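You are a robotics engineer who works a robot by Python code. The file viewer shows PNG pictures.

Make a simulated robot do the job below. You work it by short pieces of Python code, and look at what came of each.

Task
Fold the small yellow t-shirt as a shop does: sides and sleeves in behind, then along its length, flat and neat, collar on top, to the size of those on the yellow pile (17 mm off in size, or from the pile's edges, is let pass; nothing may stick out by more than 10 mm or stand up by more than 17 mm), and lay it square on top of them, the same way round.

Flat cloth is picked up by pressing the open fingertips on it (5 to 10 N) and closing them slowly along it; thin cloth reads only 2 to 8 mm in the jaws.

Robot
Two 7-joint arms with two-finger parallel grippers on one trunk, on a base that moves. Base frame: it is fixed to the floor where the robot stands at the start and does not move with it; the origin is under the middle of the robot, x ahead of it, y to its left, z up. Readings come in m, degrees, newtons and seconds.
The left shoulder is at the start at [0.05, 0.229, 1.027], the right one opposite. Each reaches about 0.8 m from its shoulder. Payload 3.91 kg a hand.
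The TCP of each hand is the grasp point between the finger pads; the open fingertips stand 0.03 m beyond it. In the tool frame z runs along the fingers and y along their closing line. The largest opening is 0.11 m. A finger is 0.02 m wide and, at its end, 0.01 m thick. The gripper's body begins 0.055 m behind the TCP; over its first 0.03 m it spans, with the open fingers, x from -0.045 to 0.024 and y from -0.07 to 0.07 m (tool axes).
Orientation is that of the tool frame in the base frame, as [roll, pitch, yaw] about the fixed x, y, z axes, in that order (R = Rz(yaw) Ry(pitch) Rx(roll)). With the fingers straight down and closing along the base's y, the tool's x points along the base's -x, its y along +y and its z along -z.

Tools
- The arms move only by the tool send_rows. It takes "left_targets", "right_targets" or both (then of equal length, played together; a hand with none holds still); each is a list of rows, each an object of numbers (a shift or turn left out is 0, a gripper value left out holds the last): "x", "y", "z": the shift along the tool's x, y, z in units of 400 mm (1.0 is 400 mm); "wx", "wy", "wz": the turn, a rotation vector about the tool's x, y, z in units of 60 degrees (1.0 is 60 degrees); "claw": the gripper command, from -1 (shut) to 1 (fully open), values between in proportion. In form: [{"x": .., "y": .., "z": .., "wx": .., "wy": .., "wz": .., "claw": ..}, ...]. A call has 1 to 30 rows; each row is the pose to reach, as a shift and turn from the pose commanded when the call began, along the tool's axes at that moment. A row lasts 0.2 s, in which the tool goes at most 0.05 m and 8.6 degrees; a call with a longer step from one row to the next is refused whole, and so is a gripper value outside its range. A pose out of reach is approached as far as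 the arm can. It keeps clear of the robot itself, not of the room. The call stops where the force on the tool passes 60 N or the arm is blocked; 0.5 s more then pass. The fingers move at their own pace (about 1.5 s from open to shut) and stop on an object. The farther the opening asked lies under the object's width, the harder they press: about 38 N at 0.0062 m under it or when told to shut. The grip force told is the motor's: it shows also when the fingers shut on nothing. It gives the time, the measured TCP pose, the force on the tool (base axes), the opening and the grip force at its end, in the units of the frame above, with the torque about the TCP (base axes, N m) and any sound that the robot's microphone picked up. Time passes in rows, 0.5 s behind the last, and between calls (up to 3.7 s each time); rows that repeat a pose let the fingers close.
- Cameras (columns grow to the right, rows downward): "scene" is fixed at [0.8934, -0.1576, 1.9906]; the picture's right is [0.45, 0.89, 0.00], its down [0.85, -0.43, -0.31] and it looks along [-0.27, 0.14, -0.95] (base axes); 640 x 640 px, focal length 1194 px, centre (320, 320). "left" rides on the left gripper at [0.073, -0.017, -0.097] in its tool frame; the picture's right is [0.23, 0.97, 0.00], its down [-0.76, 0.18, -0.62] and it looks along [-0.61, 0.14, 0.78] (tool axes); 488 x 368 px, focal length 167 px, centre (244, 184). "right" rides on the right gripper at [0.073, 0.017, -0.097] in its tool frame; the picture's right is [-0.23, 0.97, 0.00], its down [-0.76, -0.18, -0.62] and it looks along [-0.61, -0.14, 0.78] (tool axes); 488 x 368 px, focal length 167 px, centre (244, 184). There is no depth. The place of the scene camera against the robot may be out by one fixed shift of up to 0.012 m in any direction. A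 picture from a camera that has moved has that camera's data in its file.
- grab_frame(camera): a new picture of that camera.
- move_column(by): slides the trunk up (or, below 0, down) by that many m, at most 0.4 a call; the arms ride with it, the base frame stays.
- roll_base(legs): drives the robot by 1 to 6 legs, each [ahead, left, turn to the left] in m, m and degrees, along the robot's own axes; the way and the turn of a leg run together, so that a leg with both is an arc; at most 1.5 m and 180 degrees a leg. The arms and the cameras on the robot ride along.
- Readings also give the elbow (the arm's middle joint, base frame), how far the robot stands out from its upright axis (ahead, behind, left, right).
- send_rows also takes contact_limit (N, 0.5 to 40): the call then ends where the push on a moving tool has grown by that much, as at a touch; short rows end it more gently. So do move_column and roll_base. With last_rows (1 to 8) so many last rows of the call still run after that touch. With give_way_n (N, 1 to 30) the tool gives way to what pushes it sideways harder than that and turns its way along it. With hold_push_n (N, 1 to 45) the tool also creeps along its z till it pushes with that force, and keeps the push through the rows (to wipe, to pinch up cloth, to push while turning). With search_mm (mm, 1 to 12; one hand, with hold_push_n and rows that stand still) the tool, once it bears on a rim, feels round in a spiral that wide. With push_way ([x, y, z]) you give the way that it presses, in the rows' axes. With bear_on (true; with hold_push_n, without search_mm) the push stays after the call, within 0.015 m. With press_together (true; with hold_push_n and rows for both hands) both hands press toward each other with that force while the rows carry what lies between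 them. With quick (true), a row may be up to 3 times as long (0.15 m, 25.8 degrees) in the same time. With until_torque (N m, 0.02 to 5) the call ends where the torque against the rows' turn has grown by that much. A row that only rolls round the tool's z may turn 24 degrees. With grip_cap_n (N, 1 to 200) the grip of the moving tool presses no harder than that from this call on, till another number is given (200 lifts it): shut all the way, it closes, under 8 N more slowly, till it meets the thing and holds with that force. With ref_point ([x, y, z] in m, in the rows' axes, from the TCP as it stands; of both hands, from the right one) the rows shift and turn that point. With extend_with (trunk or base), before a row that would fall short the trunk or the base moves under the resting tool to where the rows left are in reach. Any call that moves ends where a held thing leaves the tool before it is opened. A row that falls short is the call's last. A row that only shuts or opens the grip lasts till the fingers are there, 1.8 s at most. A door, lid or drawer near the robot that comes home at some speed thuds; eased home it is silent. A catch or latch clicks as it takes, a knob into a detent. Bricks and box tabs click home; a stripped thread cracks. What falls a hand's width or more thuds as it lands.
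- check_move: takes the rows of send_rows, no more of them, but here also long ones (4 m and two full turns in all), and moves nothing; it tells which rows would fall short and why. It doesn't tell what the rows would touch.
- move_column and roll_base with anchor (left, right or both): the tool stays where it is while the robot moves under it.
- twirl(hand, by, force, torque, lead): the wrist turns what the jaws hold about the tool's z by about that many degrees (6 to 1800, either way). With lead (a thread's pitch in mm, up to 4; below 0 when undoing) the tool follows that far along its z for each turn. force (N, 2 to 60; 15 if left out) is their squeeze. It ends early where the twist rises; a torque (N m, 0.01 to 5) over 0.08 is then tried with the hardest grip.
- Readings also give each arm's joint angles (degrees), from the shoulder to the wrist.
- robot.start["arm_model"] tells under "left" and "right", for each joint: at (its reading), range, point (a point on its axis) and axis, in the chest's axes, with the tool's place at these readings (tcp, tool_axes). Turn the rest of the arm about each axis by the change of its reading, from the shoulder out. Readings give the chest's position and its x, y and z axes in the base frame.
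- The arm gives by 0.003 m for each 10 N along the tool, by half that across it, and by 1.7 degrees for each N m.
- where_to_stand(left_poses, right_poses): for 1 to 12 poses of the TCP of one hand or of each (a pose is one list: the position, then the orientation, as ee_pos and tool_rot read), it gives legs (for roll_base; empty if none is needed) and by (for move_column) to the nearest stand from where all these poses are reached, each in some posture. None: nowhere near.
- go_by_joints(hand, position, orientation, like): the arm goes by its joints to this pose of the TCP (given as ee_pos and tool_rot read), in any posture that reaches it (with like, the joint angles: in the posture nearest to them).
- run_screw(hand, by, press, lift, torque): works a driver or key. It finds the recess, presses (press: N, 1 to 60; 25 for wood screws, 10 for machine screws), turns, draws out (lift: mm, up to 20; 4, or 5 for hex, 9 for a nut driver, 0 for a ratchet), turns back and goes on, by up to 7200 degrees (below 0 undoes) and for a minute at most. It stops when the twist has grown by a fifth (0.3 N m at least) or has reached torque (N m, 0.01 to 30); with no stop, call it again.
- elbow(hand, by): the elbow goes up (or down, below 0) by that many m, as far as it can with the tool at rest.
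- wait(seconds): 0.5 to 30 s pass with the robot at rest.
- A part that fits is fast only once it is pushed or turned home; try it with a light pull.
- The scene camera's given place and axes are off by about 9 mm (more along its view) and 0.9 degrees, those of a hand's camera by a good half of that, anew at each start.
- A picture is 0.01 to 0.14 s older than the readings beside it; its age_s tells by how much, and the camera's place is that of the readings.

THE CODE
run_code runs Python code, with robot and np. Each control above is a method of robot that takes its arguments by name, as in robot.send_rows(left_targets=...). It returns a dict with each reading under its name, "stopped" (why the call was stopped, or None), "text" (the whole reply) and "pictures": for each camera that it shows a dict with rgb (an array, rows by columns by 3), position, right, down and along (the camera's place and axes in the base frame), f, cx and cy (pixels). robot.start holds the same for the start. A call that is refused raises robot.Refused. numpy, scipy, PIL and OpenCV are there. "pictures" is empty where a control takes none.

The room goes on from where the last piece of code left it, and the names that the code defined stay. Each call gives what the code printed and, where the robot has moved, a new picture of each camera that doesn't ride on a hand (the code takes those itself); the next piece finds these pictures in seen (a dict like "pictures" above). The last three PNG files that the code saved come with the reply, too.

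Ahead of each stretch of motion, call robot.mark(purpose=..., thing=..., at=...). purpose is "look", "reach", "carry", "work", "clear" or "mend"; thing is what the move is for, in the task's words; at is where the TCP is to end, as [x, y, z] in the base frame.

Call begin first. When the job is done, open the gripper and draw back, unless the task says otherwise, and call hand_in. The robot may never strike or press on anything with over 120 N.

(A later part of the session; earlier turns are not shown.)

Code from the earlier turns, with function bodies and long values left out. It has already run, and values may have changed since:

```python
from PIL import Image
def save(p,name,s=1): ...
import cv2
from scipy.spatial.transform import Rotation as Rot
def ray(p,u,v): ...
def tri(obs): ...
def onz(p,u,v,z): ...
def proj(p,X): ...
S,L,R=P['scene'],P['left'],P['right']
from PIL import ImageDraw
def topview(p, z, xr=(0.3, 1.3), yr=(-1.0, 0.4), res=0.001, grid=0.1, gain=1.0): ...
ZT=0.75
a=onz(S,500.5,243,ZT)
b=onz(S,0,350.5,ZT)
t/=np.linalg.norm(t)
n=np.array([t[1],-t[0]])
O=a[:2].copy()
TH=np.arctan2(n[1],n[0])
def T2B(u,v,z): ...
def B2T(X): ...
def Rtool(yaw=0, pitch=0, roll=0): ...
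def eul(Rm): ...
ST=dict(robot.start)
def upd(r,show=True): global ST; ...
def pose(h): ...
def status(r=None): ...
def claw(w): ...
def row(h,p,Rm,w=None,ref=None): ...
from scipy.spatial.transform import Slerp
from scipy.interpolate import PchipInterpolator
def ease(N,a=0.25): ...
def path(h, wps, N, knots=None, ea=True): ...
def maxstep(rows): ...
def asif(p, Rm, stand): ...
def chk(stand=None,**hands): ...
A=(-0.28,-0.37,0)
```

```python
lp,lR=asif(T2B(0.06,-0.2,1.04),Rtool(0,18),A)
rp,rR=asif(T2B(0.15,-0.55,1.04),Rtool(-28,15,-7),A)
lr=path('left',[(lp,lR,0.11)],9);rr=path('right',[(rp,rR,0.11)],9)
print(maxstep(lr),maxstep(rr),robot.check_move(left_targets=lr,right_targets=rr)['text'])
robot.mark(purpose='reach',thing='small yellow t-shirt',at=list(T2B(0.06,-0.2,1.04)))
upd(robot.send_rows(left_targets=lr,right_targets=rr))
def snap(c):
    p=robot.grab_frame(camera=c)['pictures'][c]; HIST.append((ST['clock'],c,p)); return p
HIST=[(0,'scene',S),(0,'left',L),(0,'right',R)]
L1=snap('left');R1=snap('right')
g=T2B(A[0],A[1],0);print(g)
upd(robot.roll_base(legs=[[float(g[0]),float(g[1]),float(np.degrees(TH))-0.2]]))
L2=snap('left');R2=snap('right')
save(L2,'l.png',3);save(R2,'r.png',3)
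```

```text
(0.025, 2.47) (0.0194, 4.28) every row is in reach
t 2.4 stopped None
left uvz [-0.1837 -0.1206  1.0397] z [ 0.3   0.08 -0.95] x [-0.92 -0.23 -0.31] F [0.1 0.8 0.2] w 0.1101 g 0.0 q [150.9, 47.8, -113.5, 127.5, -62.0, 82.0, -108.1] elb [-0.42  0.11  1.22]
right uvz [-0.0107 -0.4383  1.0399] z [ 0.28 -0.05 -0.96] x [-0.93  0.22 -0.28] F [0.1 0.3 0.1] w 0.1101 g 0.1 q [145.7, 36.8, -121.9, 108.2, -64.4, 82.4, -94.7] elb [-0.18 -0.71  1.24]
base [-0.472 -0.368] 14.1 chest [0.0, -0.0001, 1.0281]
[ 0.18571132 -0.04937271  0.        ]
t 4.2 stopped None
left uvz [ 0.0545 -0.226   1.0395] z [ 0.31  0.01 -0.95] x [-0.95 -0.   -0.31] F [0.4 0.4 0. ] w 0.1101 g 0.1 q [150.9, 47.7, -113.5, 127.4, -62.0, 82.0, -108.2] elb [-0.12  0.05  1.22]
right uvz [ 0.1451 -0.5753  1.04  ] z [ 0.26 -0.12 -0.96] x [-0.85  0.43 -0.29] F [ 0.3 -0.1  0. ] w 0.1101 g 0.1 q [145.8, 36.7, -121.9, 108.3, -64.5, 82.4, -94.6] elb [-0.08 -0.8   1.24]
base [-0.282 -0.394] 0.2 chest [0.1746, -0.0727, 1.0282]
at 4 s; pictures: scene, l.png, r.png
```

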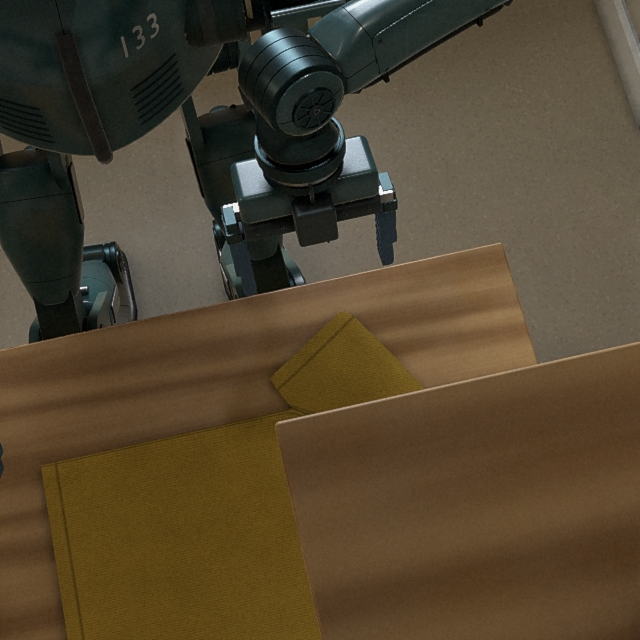

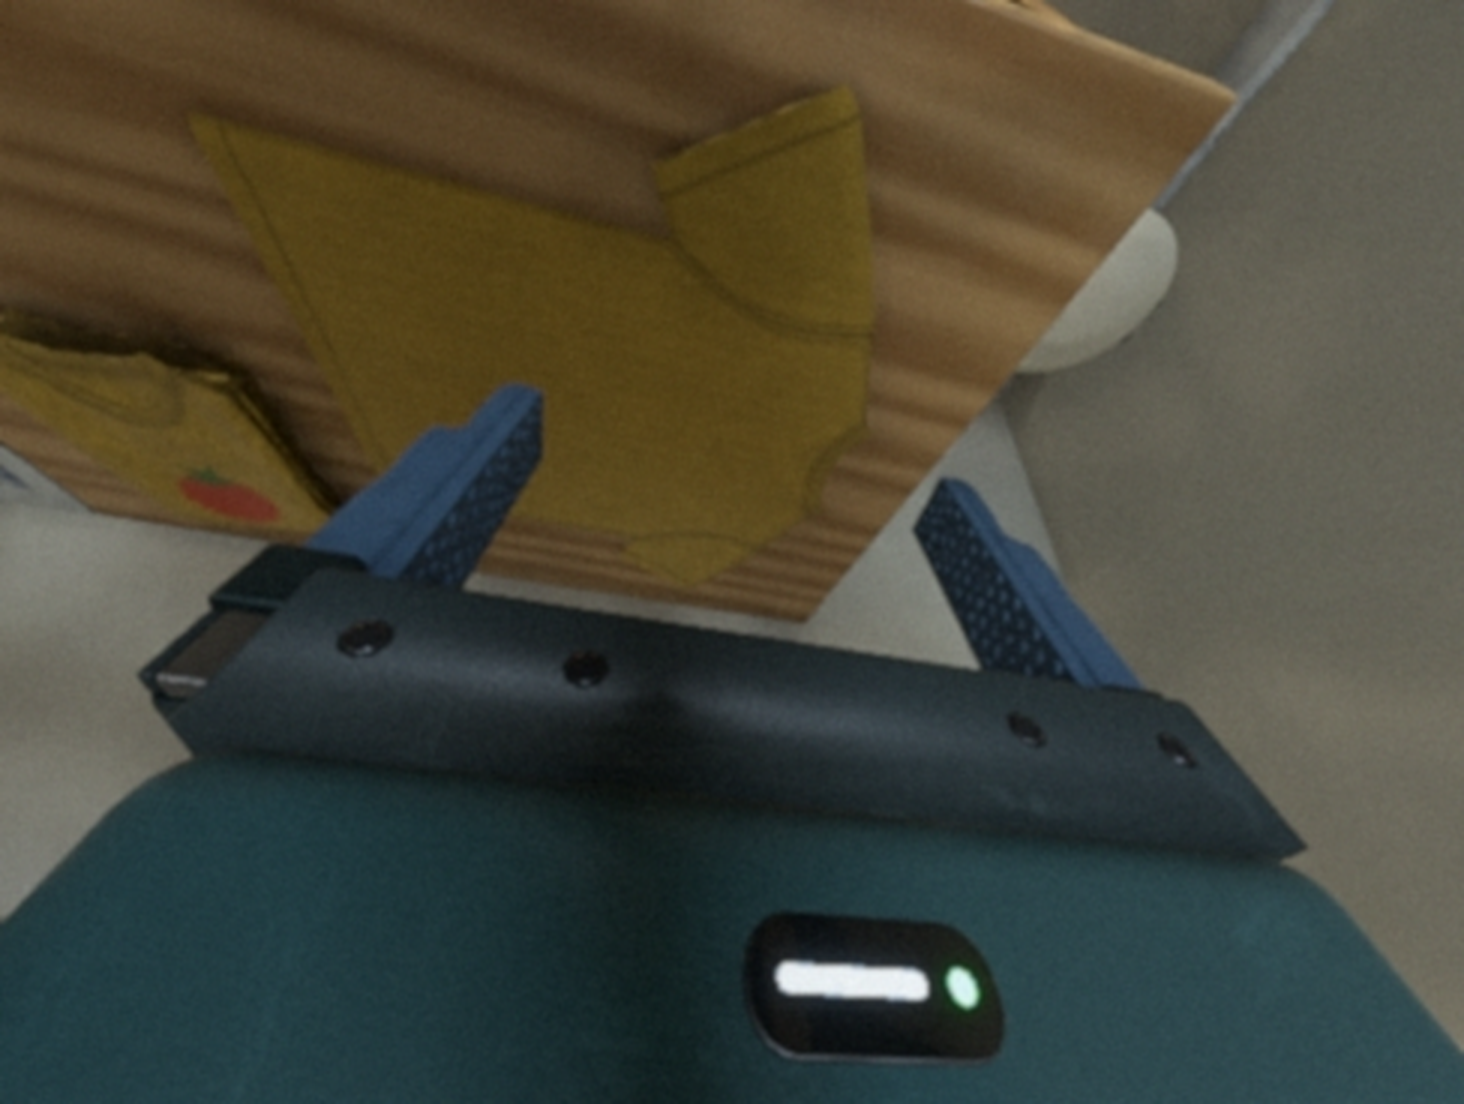

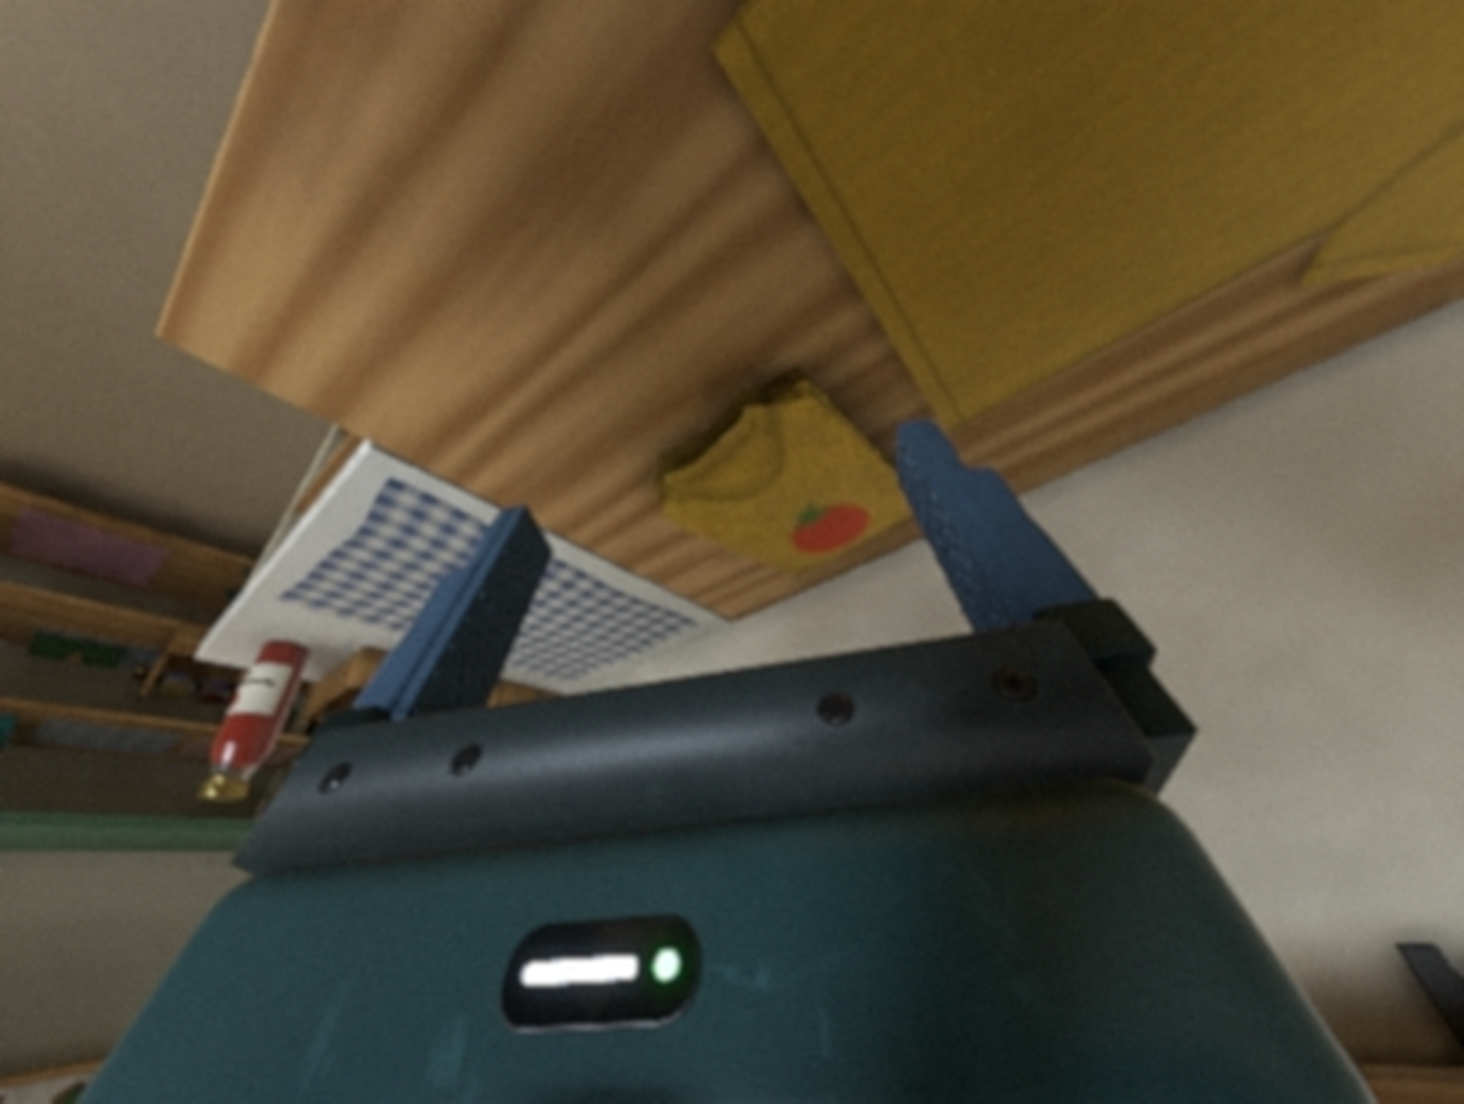

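```python
def tv(p,z,ur=(0,0.7),vr=(-0.95,0.05),res=0.0008,grid=0.05,gain=1.6):
    us=np.arange(ur[1],ur[0],-res);vs=np.arange(vr[1],vr[0],-res)
    U,V=np.meshgrid(us,vs,indexing='ij')
    X=np.stack([O[0]+U*n[0]+V*t[0],O[1]+U*n[1]+V*t[1],np.full_like(U,z)],-1)
    uv,w=proj(p,X);uv[w<=0.01]=-10
    im=cv2.remap(np.asarray(p['rgb']).astype('uint8'),uv[...,0].astype('float32')-0.5,uv[...,1].astype('float32')-0.5,cv2.INTER_CUBIC)
    im=Image.fromarray(np.clip(im*gain,0,255).astype('uint8'))
    if grid:
        d=ImageDraw.Draw(im,'RGBA')
        for x in np.arange(np.ceil(ur[0]/grid)*grid,ur[1],grid):
            r=(ur[1]-x)/res; d.line([(0,r),(im.width,r)],fill=(0,255,255,50)); d.text((2,r),f'{x:.2f}',fill=(255,255,255,255))
        for y in np.arange(np.ceil(vr[0]/grid)*grid,vr[1],grid):
            c=(vr[1]-y)/res; d.line([(c,0),(c,im.height)],fill=(0,255,255,50)); d.text((c+2,2),f'{y:.2f}',fill=(255,255,255,255))
    return im
tv(L2,0.75).save('a.png');tv(R2,0.75).save('b.png')
def onu(p,x,y,u):
    o,d=ray(p,x,y);return B2T(o+d*(u-B2T(o)[0])/(d[:2]@n))
print(onu(R2,1440/3,1070/3,0.66),onu(R2,1400/3,945/3,0.66))
def crop(p,box,s=8,gain=1.6):
    im=Image.fromarray(np.clip(np.asarray(p['rgb'])*gain,0,255).astype('uint8')).crop(box);return im.resize((im.width*s,im.height*s),Image.BICUBIC)
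c1=crop(R2,(205,110,325,200));c2=crop(L2,(0,95,120,185))
im=Image.new('RGB',(960,1440));im.paste(c1,(0,0));im.paste(c2,(0,720));im.save('c.png')
```

```text
[ 0.66       -0.46328773  1.22641143] [ 0.66       -0.44505902  1.16753604]
at 4 s; pictures: a.png, b.png, c.png
```

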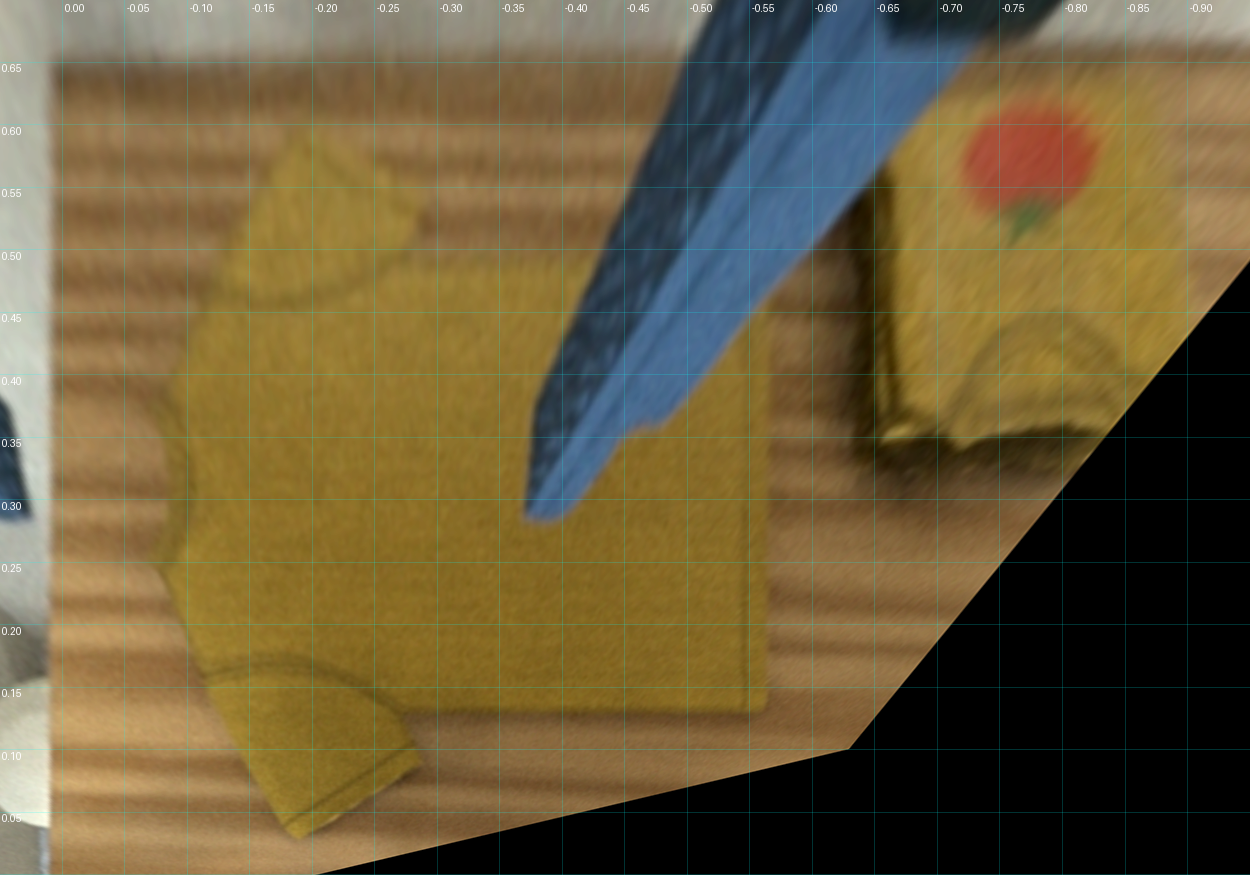

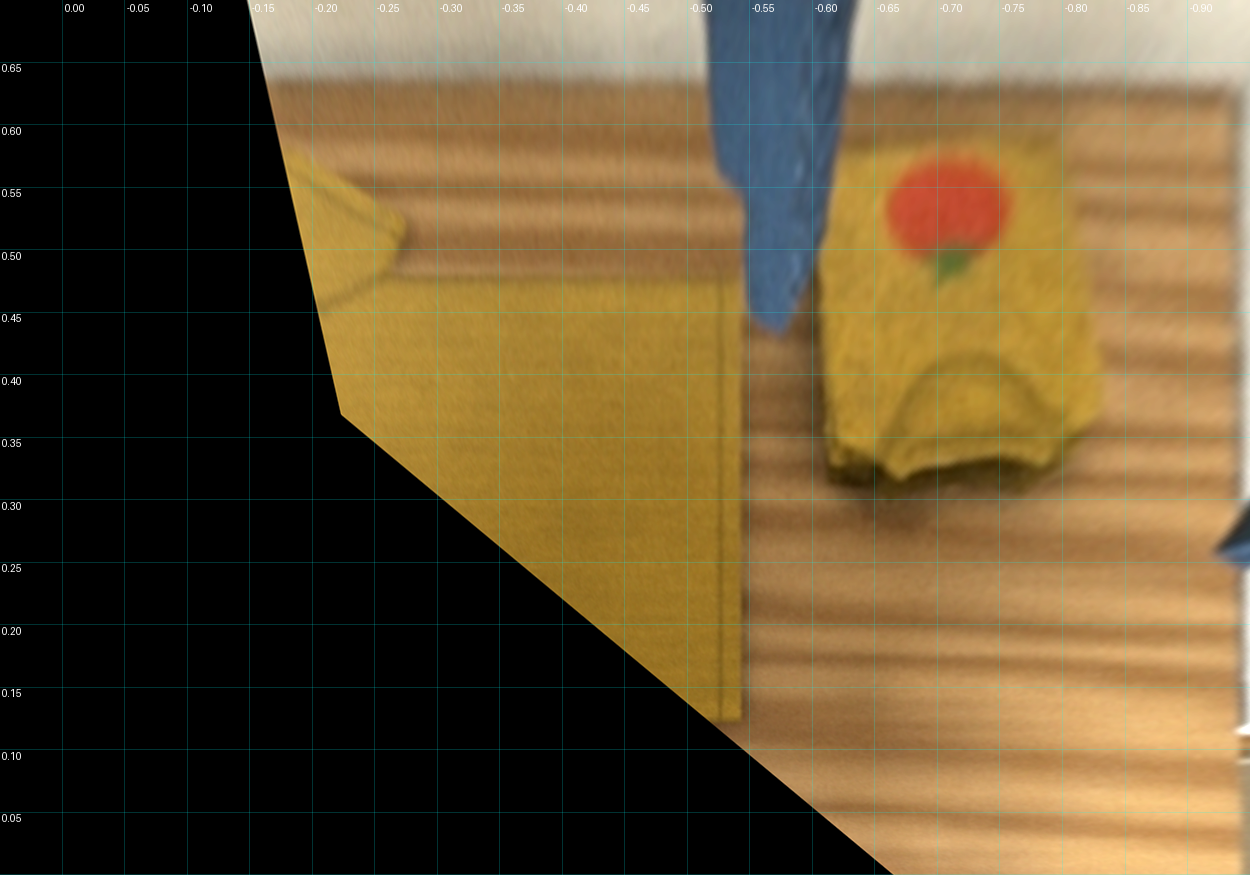

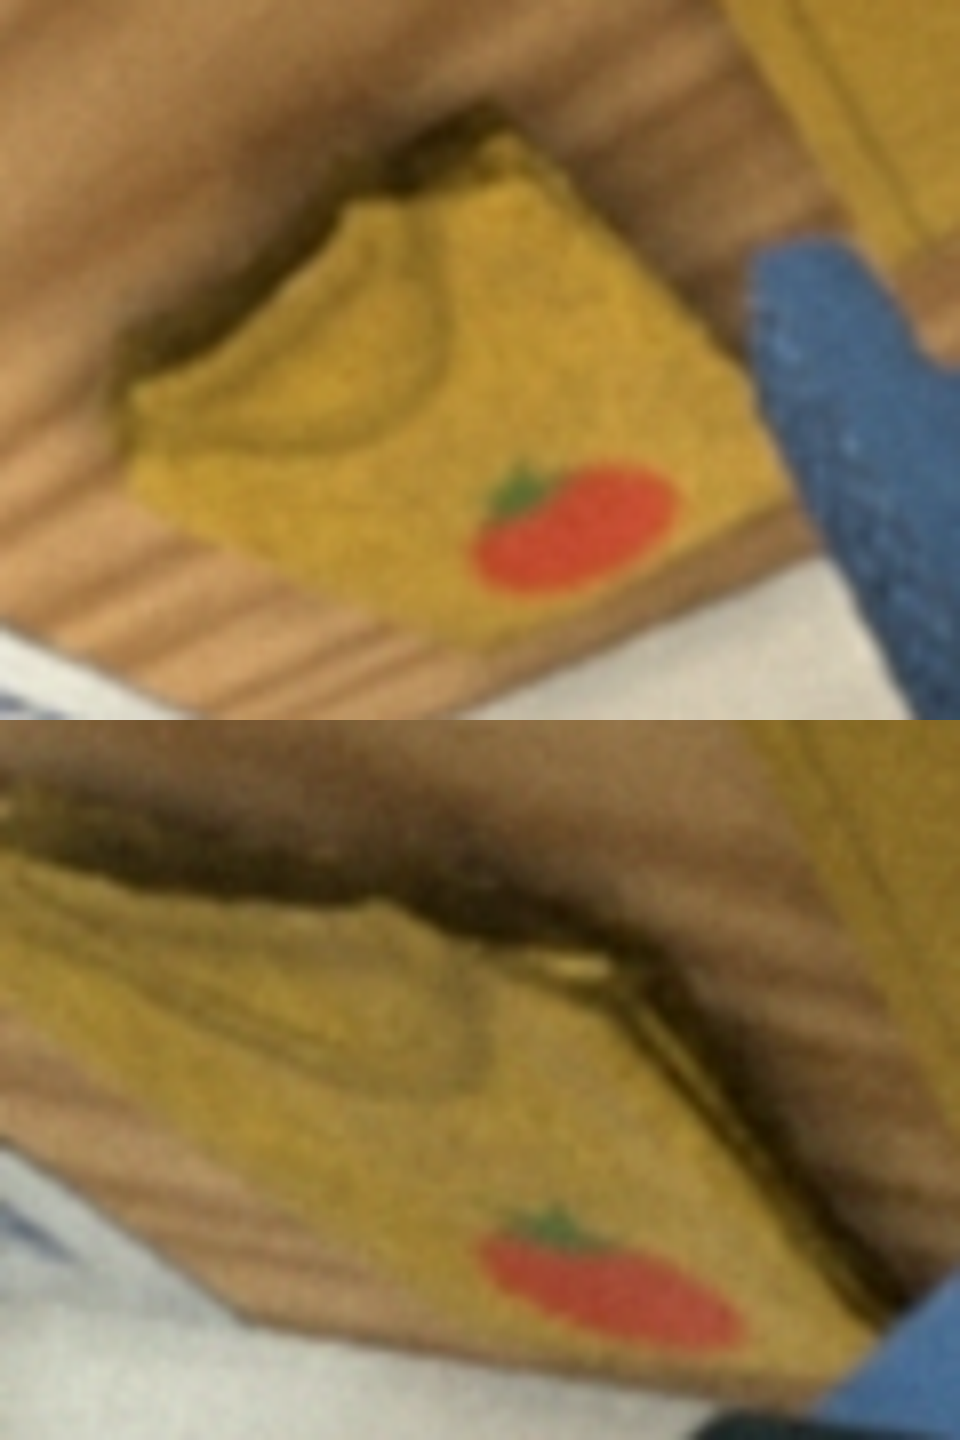

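```python
def wv(p,u,zr=(0.7,1.7),vr=(-1.4,0.4),res=0.002,grid=0.1,gain=1.4):
    zs=np.arange(zr[1],zr[0],-res);vs=np.arange(vr[1],vr[0],-res)
    Z,V=np.meshgrid(zs,vs,indexing='ij')
    X=np.stack([O[0]+u*n[0]+V*t[0],O[1]+u*n[1]+V*t[1],Z],-1)
    uv,w=proj(p,X);uv[w<=0.01]=-10
    im=cv2.remap(np.asarray(p['rgb']).astype('uint8'),uv[...,0].astype('float32')-0.5,uv[...,1].astype('float32')-0.5,cv2.INTER_CUBIC)
    im=Image.fromarray(np.clip(im*gain,0,255).astype('uint8'))
    d=ImageDraw.Draw(im,'RGBA')
    for x in np.arange(zr[0],zr[1],grid):
        r=(zr[1]-x)/res; d.line([(0,r),(im.width,r)],fill=(0,255,255,50)); d.text((2,r),f'{x:.2f}',fill=(255,255,255,255))
    for y in np.arange(vr[0],vr[1],grid):
        c=(vr[1]-y)/res; d.line([(c,0),(c,im.height)],fill=(0,255,255,50)); d.text((c+2,2),f'{y:.1f}',fill=(255,255,255,255))
    return im
im=Image.new('RGB',(1800,1000))
for i,p in enumerate([L1,R1,L2,R2]): im.paste(wv(p,0.65),((i%2)*900,(i//2)*500))
im.save('a.png');save(R1,'r.png',2);save(L1,'l.png',2)
```

```text
at 4 s; pictures: a.png, r.png, l.png
```

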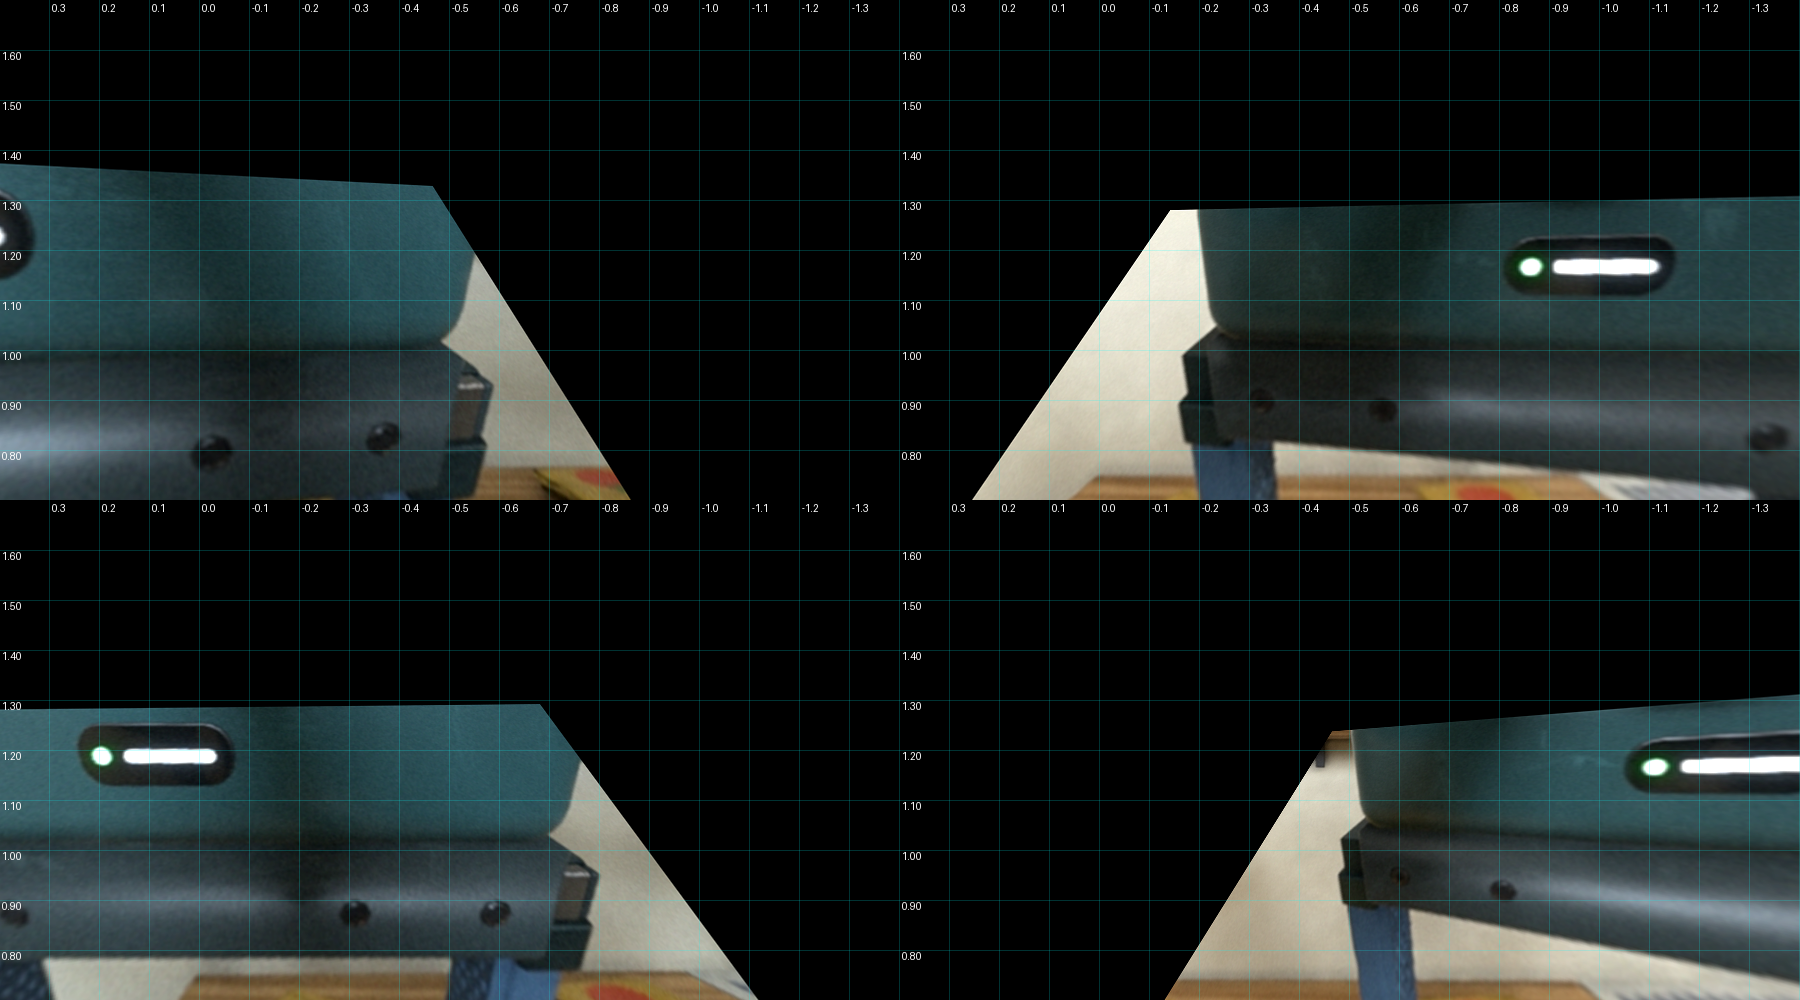

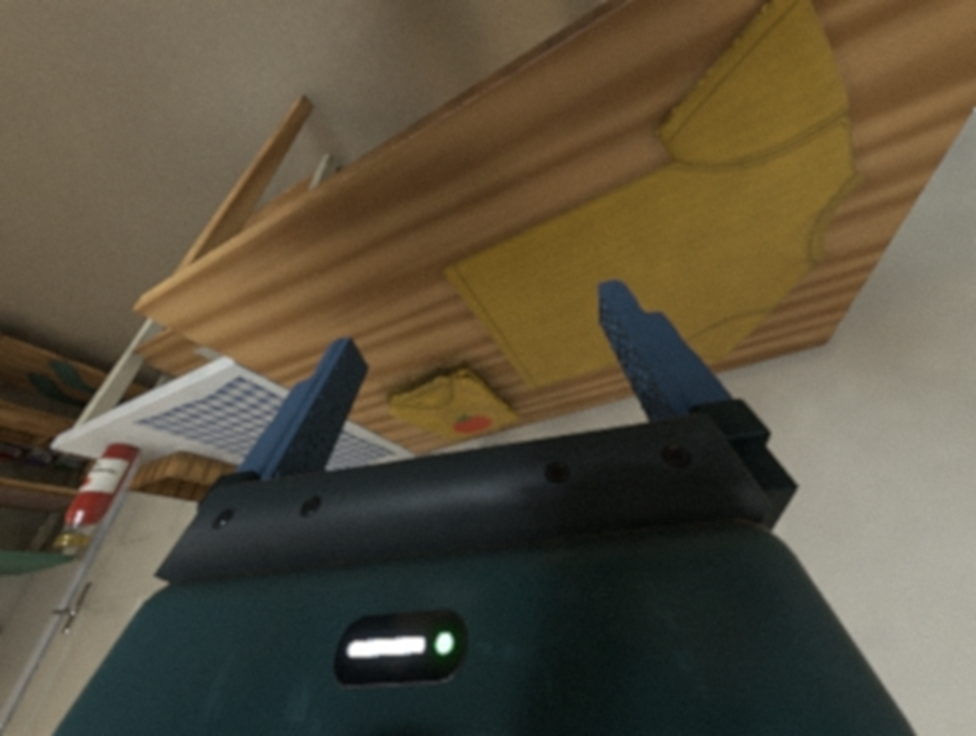

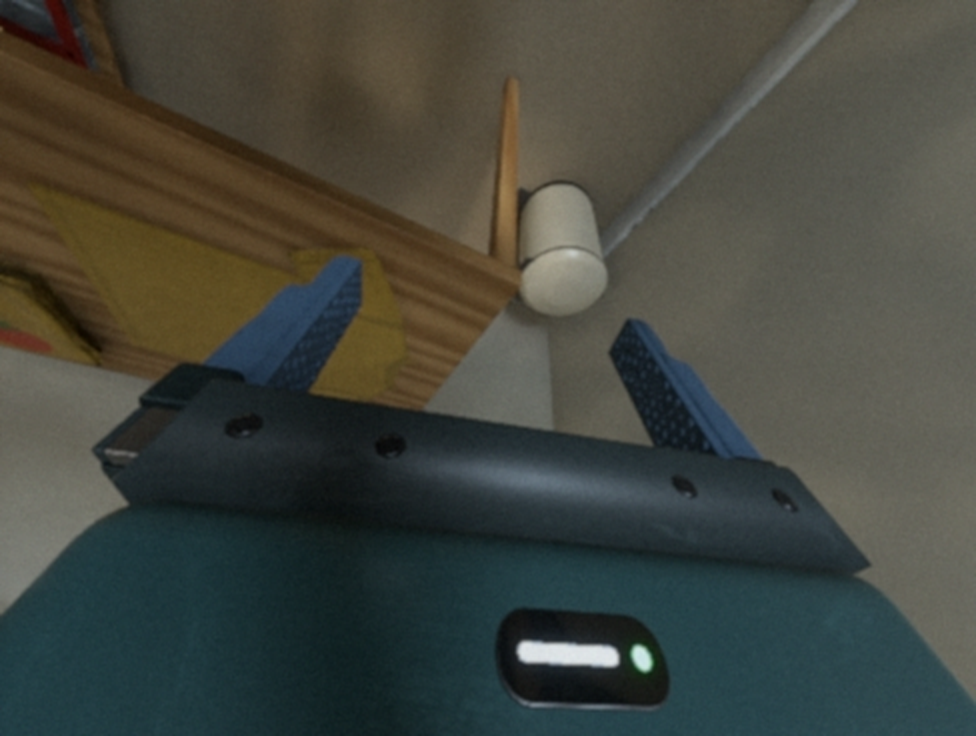

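```python
from scipy.optimize import least_squares
IM=dict(S=(S,'scene'),L=(L,'left'),R=(R,'right'),L1=(L1,'left'),R1=(R1,'right'),L2=(L2,'left'),R2=(R2,'right'))
OBS={
'TFL':dict(S=(500.5,243),L=(826/3,337/3),R=(1214/3,438/3),L1=(521/2,281/2),L2=(1237/3,97/3)),
'TFR':dict(R=(250/3,429/3),R1=(135/2,309/2),R2=(157/3,335/3)),
'TBL':dict(L2=(806/3,622/3),R1=(830/2,342/2)),
'hemN':dict(S=(41,465),L=(73/3,151/3),R=(666/3,548/3),L1=(29/2,184/2),R1=(444/2,270/2),L2=(189/3,114/3),R2=(713/3,48/3)),
'hemF':dict(L=(156/3,510/3),R1=(531/2,388/2),R2=(950/3,429/3)),
'slA':dict(S=(343,310.5),L=(600/3,269/3),L2=(850/3,86/3)),
'slB':dict(S=(270.5,380),L=(468/3,281/3),L2=(654/3,164/3),R1=(658/2,133/2)),
'neckN':dict(L=(634/3,512/3),L2=(866/3,426/3),R1=(857/2,176/2)),
'neckF':dict(L2=(811/3,516/3),R1=(820/2,261/2)),
'pit':dict(S=(290,409),L2=(672/3,240/3),R1=(673/2,162/2)),
'fslB':dict(L2=(622/3,548/3),R2=(1302/3,280/3)),
'p_tom':dict(L2=(229/3,498/3),R2=(830/3,529/3),R1=(473/2,424/2)),
'p_stem':dict(L2=(206/3,478/3),R2=(810/3,515/3)),
'p_neckL':dict(L2=(146/3,354/3),R2=(746/3,406/3)),
'p_colbot':dict(L2=(0+395/8,95+(1095-720)/8),R2=(205+405/8,110+415/8)),
}
CAL={c:np.zeros(6) for c in('scene','left','right')}
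def cal(p,c,x=None):
    x=CAL[c] if x is None else x
    M=np.array([p['right'],p['down'],p['along']]).T
    M2=M@Rot.from_rotvec(x[:3]).as_matrix()
    q=dict(p);q['right'],q['down'],q['along']=M2.T;q['position']=np.array(p['position'])+M@x[3:];return q
def bundle(zprior=(0.755,0.02),verbose=True):
    names=list(OBS);imn=list(IM)
    X0=np.array([tri([(IM[k][0],*uv) for k,uv in OBS[nm].items()])[0] for nm in names])
    def unpack(x):
        C=dict(scene=x[0:6],left=x[6:12],right=x[12:18]);zt=x[18];X=x[19:19+3*len(names)].reshape(-1,3);D=x[19+3*len(names):].reshape(-1,6)
        return C,zt,X,D
    def res(x):
        C,zt,X,D=unpack(x);r=[]
        cams={k:cal(IM[k][0],IM[k][1],C[IM[k][1]]+D[i]) for i,k in enumerate(imn)}
        for i,nm in enumerate(names):
            for k,uv in OBS[nm].items():
                r+=list((proj(cams[k],X[i])[0]-uv)/(0.6 if k[0]!='S' else 1.0))
            if nm[0]=='T': r.append((X[i,2]-zt)/0.0005)
            elif nm[:2]!='p_': r.append((X[i,2]-zt-0.003)/0.001)
        r+=list(C['scene'][:3]/np.radians(0.55))+list(C['scene'][3:]/0.008)
        for c in('left','right'): r+=list(C[c][:3]/np.radians(0.35))+list(C[c][3:]/0.0035)
        r+=list((D[:,:3]/np.radians(0.15)).ravel())+list((D[:,3:]/0.0015).ravel())
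        r.append((zt-zprior[0])/zprior[1])
        return np.array(r)
    s=least_squares(res,np.r_[np.zeros(18),0.755,X0.ravel(),np.zeros(6*len(imn))],loss='soft_l1',f_scale=2)
    C,zt,X,D=unpack(s.x)
    if verbose:
        print('zt',zt,'cost',s.cost)
        for c in C: print(c,np.degrees(C[c][:3]).round(2),(C[c][3:]*1000).round(1))
        for i,nm in enumerate(names):
            print(nm,B2T(X[i]).round(4),{k:tuple((proj(cal(IM[k][0],IM[k][1],C[IM[k][1]]+D[imn.index(k)]),X[i])[0]-uv).round(1).tolist()) for k,uv in OBS[nm].items()})
    CAL.update(C);return zt,dict(zip(names,X))
zt,PT=bundle()
zp=np.mean([PT[k][2] for k in PT if k[:2]=='p_']);print(zp)
im=Image.new('RGB',(1600,800))
im.paste(tv(cal(R2,'right'),zp,ur=(0.25,0.65),vr=(-0.92,-0.52),res=0.0005),(0,0))
im.paste(tv(cal(R1,'right'),zp,ur=(0.25,0.65),vr=(-0.92,-0.52),res=0.0005),(800,0));im.save('a.png')
tv(cal(L2,'left'),zt+0.003).save('b.png')
```

```text
zt 0.7733347350938188 cost 23.422200848037136
scene [ 0.55 -0.21 -0.06] [ 0.7 -6.6  8.5]
left [-0.06  0.39  0.55] [-4.1  0.   2.5]
right [-0.17  0.05  0.09] [ 5.1 -4.3 -6.1]
TFL [-0.0135 -0.0064  0.7732] {'S': (-0.6, 0.2), 'L': (0.4, -0.4), 'R': (0.4, -0.1), 'L1': (0.1, 0.9), 'L2': (-0.2, 0.0)}
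TFR [-0.0145 -0.904   0.7734] {'R': (-0.2, -0.1), 'R1': (0.1, 0.0), 'R2': (0.1, -0.1)}
TBL [ 0.5999 -0.0048  0.7734] {'L2': (0.5, -0.1), 'R1': (-0.3, 0.2)}
hemN [ 0.1201 -0.5311  0.7766] {'S': (-0.1, 0.1), 'L': (-0.1, -0.1), 'R': (-0.2, 0.2), 'L1': (0.1, -0.5), 'R1': (0.0, -0.0), 'L2': (0.1, 0.2), 'R2': (0.1, -0.1)}
hemF [ 0.4454 -0.5301  0.7766] {'L': (0.4, -0.4), 'R1': (0.5, 0.3), 'R2': (-0.4, 0.2)}
slA [ 0.0258 -0.1912  0.7765] {'S': (0.1, 0.3), 'L': (-0.1, 0.3), 'L2': (-0.0, -0.3)}
slB [ 0.0826 -0.2825  0.7759] {'S': (0.1, -0.8), 'L': (-1.1, 0.5), 'L2': (0.1, 0.5), 'R1': (-0.3, -0.7)}
neckN [ 0.2261 -0.089   0.7763] {'L': (0.0, 0.1), 'L2': (-0.3, 0.2), 'R1': (0.0, -0.3)}
neckF [ 0.3513 -0.0883  0.7765] {'L2': (0.9, -0.6), 'R1': (-0.2, 0.6)}
pit [ 0.1186 -0.269   0.7761] {'S': (0.4, -0.0), 'L2': (-0.5, -0.2), 'R1': (0.3, 0.1)}
fslB [ 0.4849 -0.2832  0.7764] {'L2': (0.1, 0.9), 'R2': (-0.3, -0.4)}
p_tom [ 0.4469 -0.6643  0.8153] {'L2': (0.1, 0.1), 'R2': (-0.0, -0.2), 'R1': (-0.2, 0.2)}
p_stem [ 0.4161 -0.6676  0.8149] {'L2': (-0.0, -0.3), 'R2': (0.2, 0.2)}
p_neckL [ 0.2818 -0.6392  0.8015] {'L2': (-0.1, -0.4), 'R2': (0.4, 0.3)}
p_colbot [ 0.3508 -0.6726  0.8161] {'L2': (-0.0, -0.0), 'R2': (0.0, 0.0)}
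0.8119632133548818
at 4 s; pictures: a.png, b.png
```

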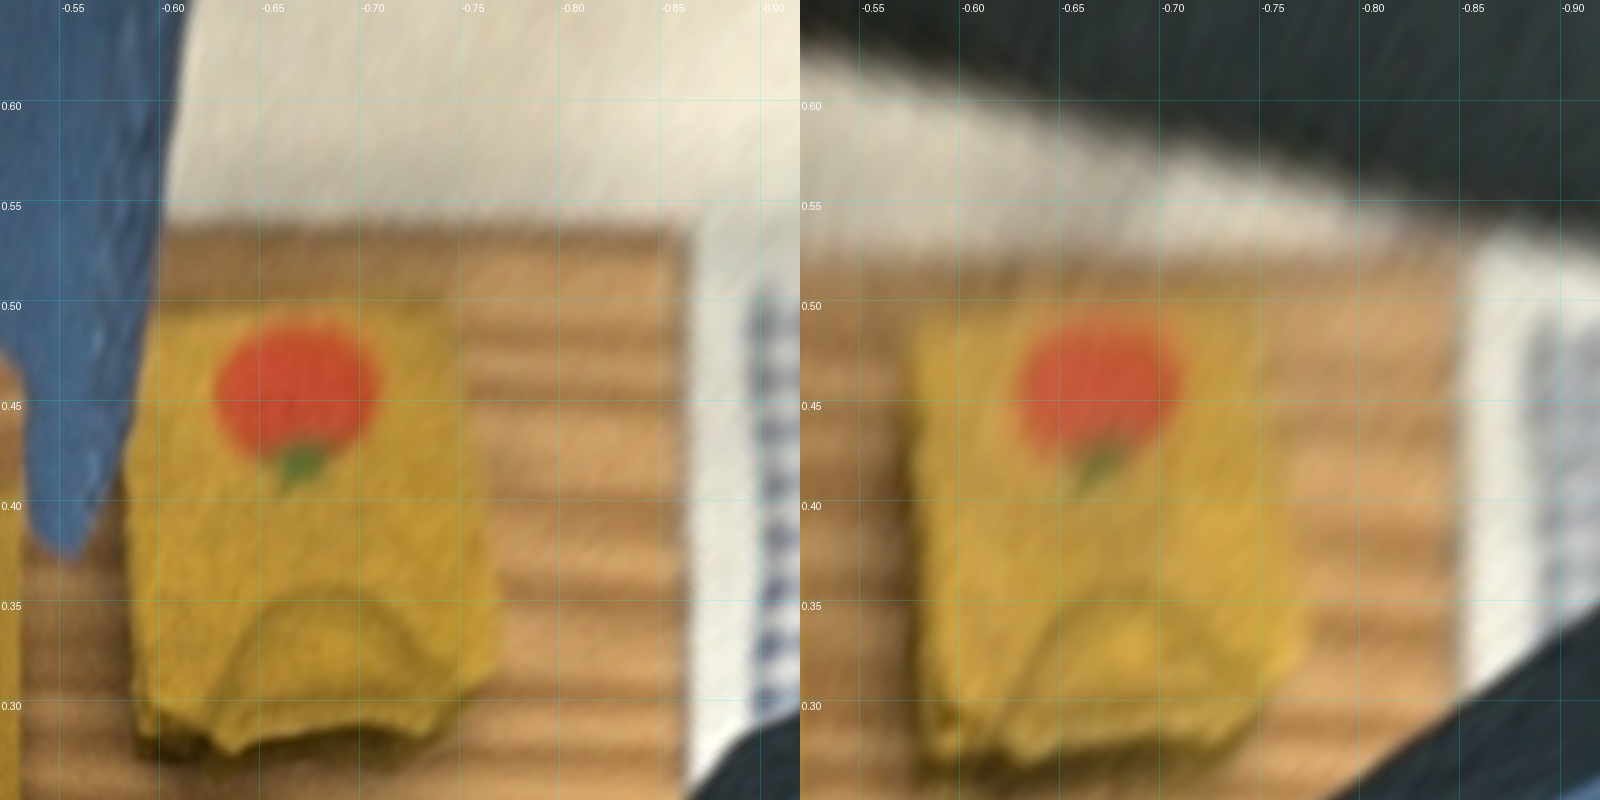

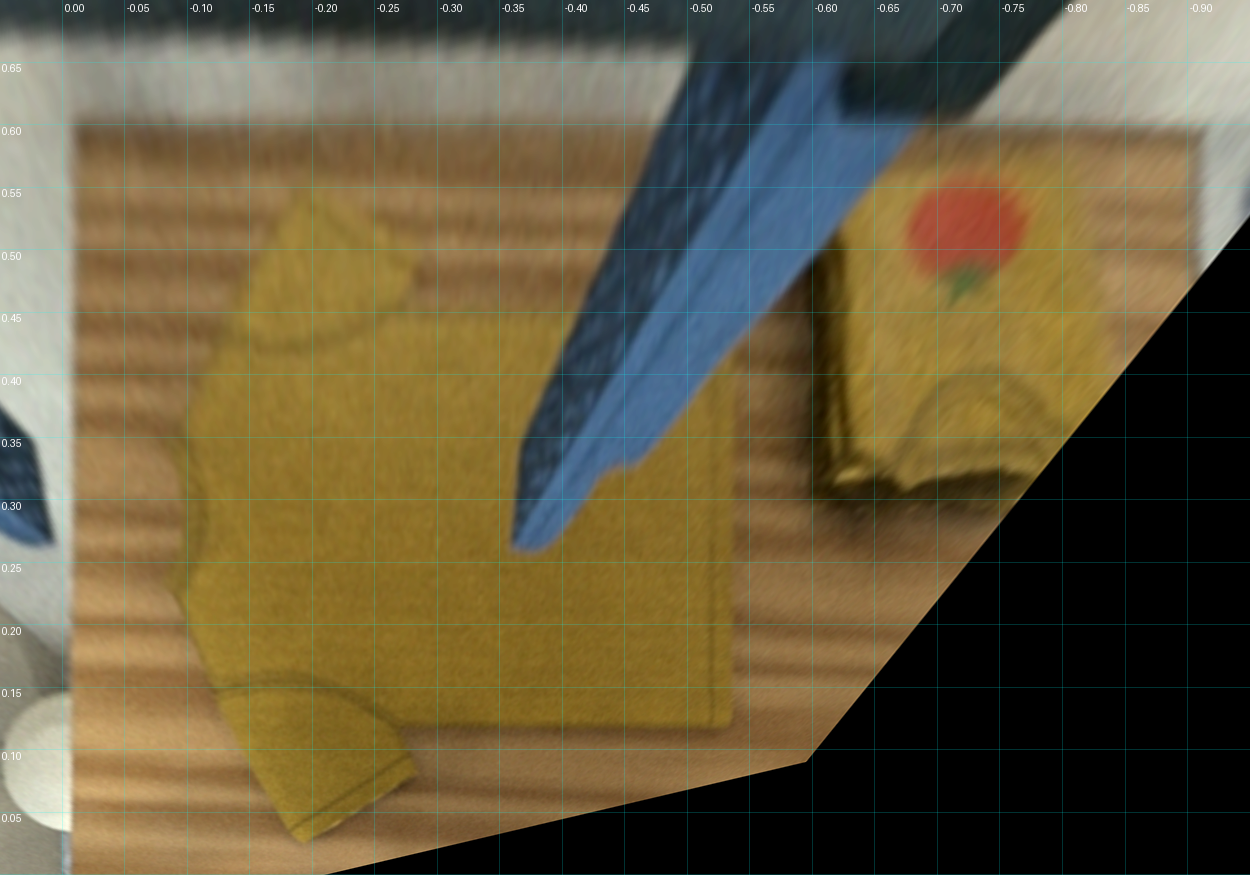

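```python
S2=snap('scene')
crop(S2,(250,290,440,440),6,2.0).save('a.png')
im=Image.new('RGB',(1280,1440))
im.paste(crop(S,(0,0,320,360),2,2.5),(0,0));im.paste(crop(S2,(0,0,320,360),2,2.5),(640,0))
im.paste(crop(L2,(200,15,306,135),6,1.8),(0,720));im.paste(crop(S2,(20,440,126,560),6,1.8),(640,720))
im.save('b.png')
```

```text
at 4 s; pictures: a.png, b.png
```

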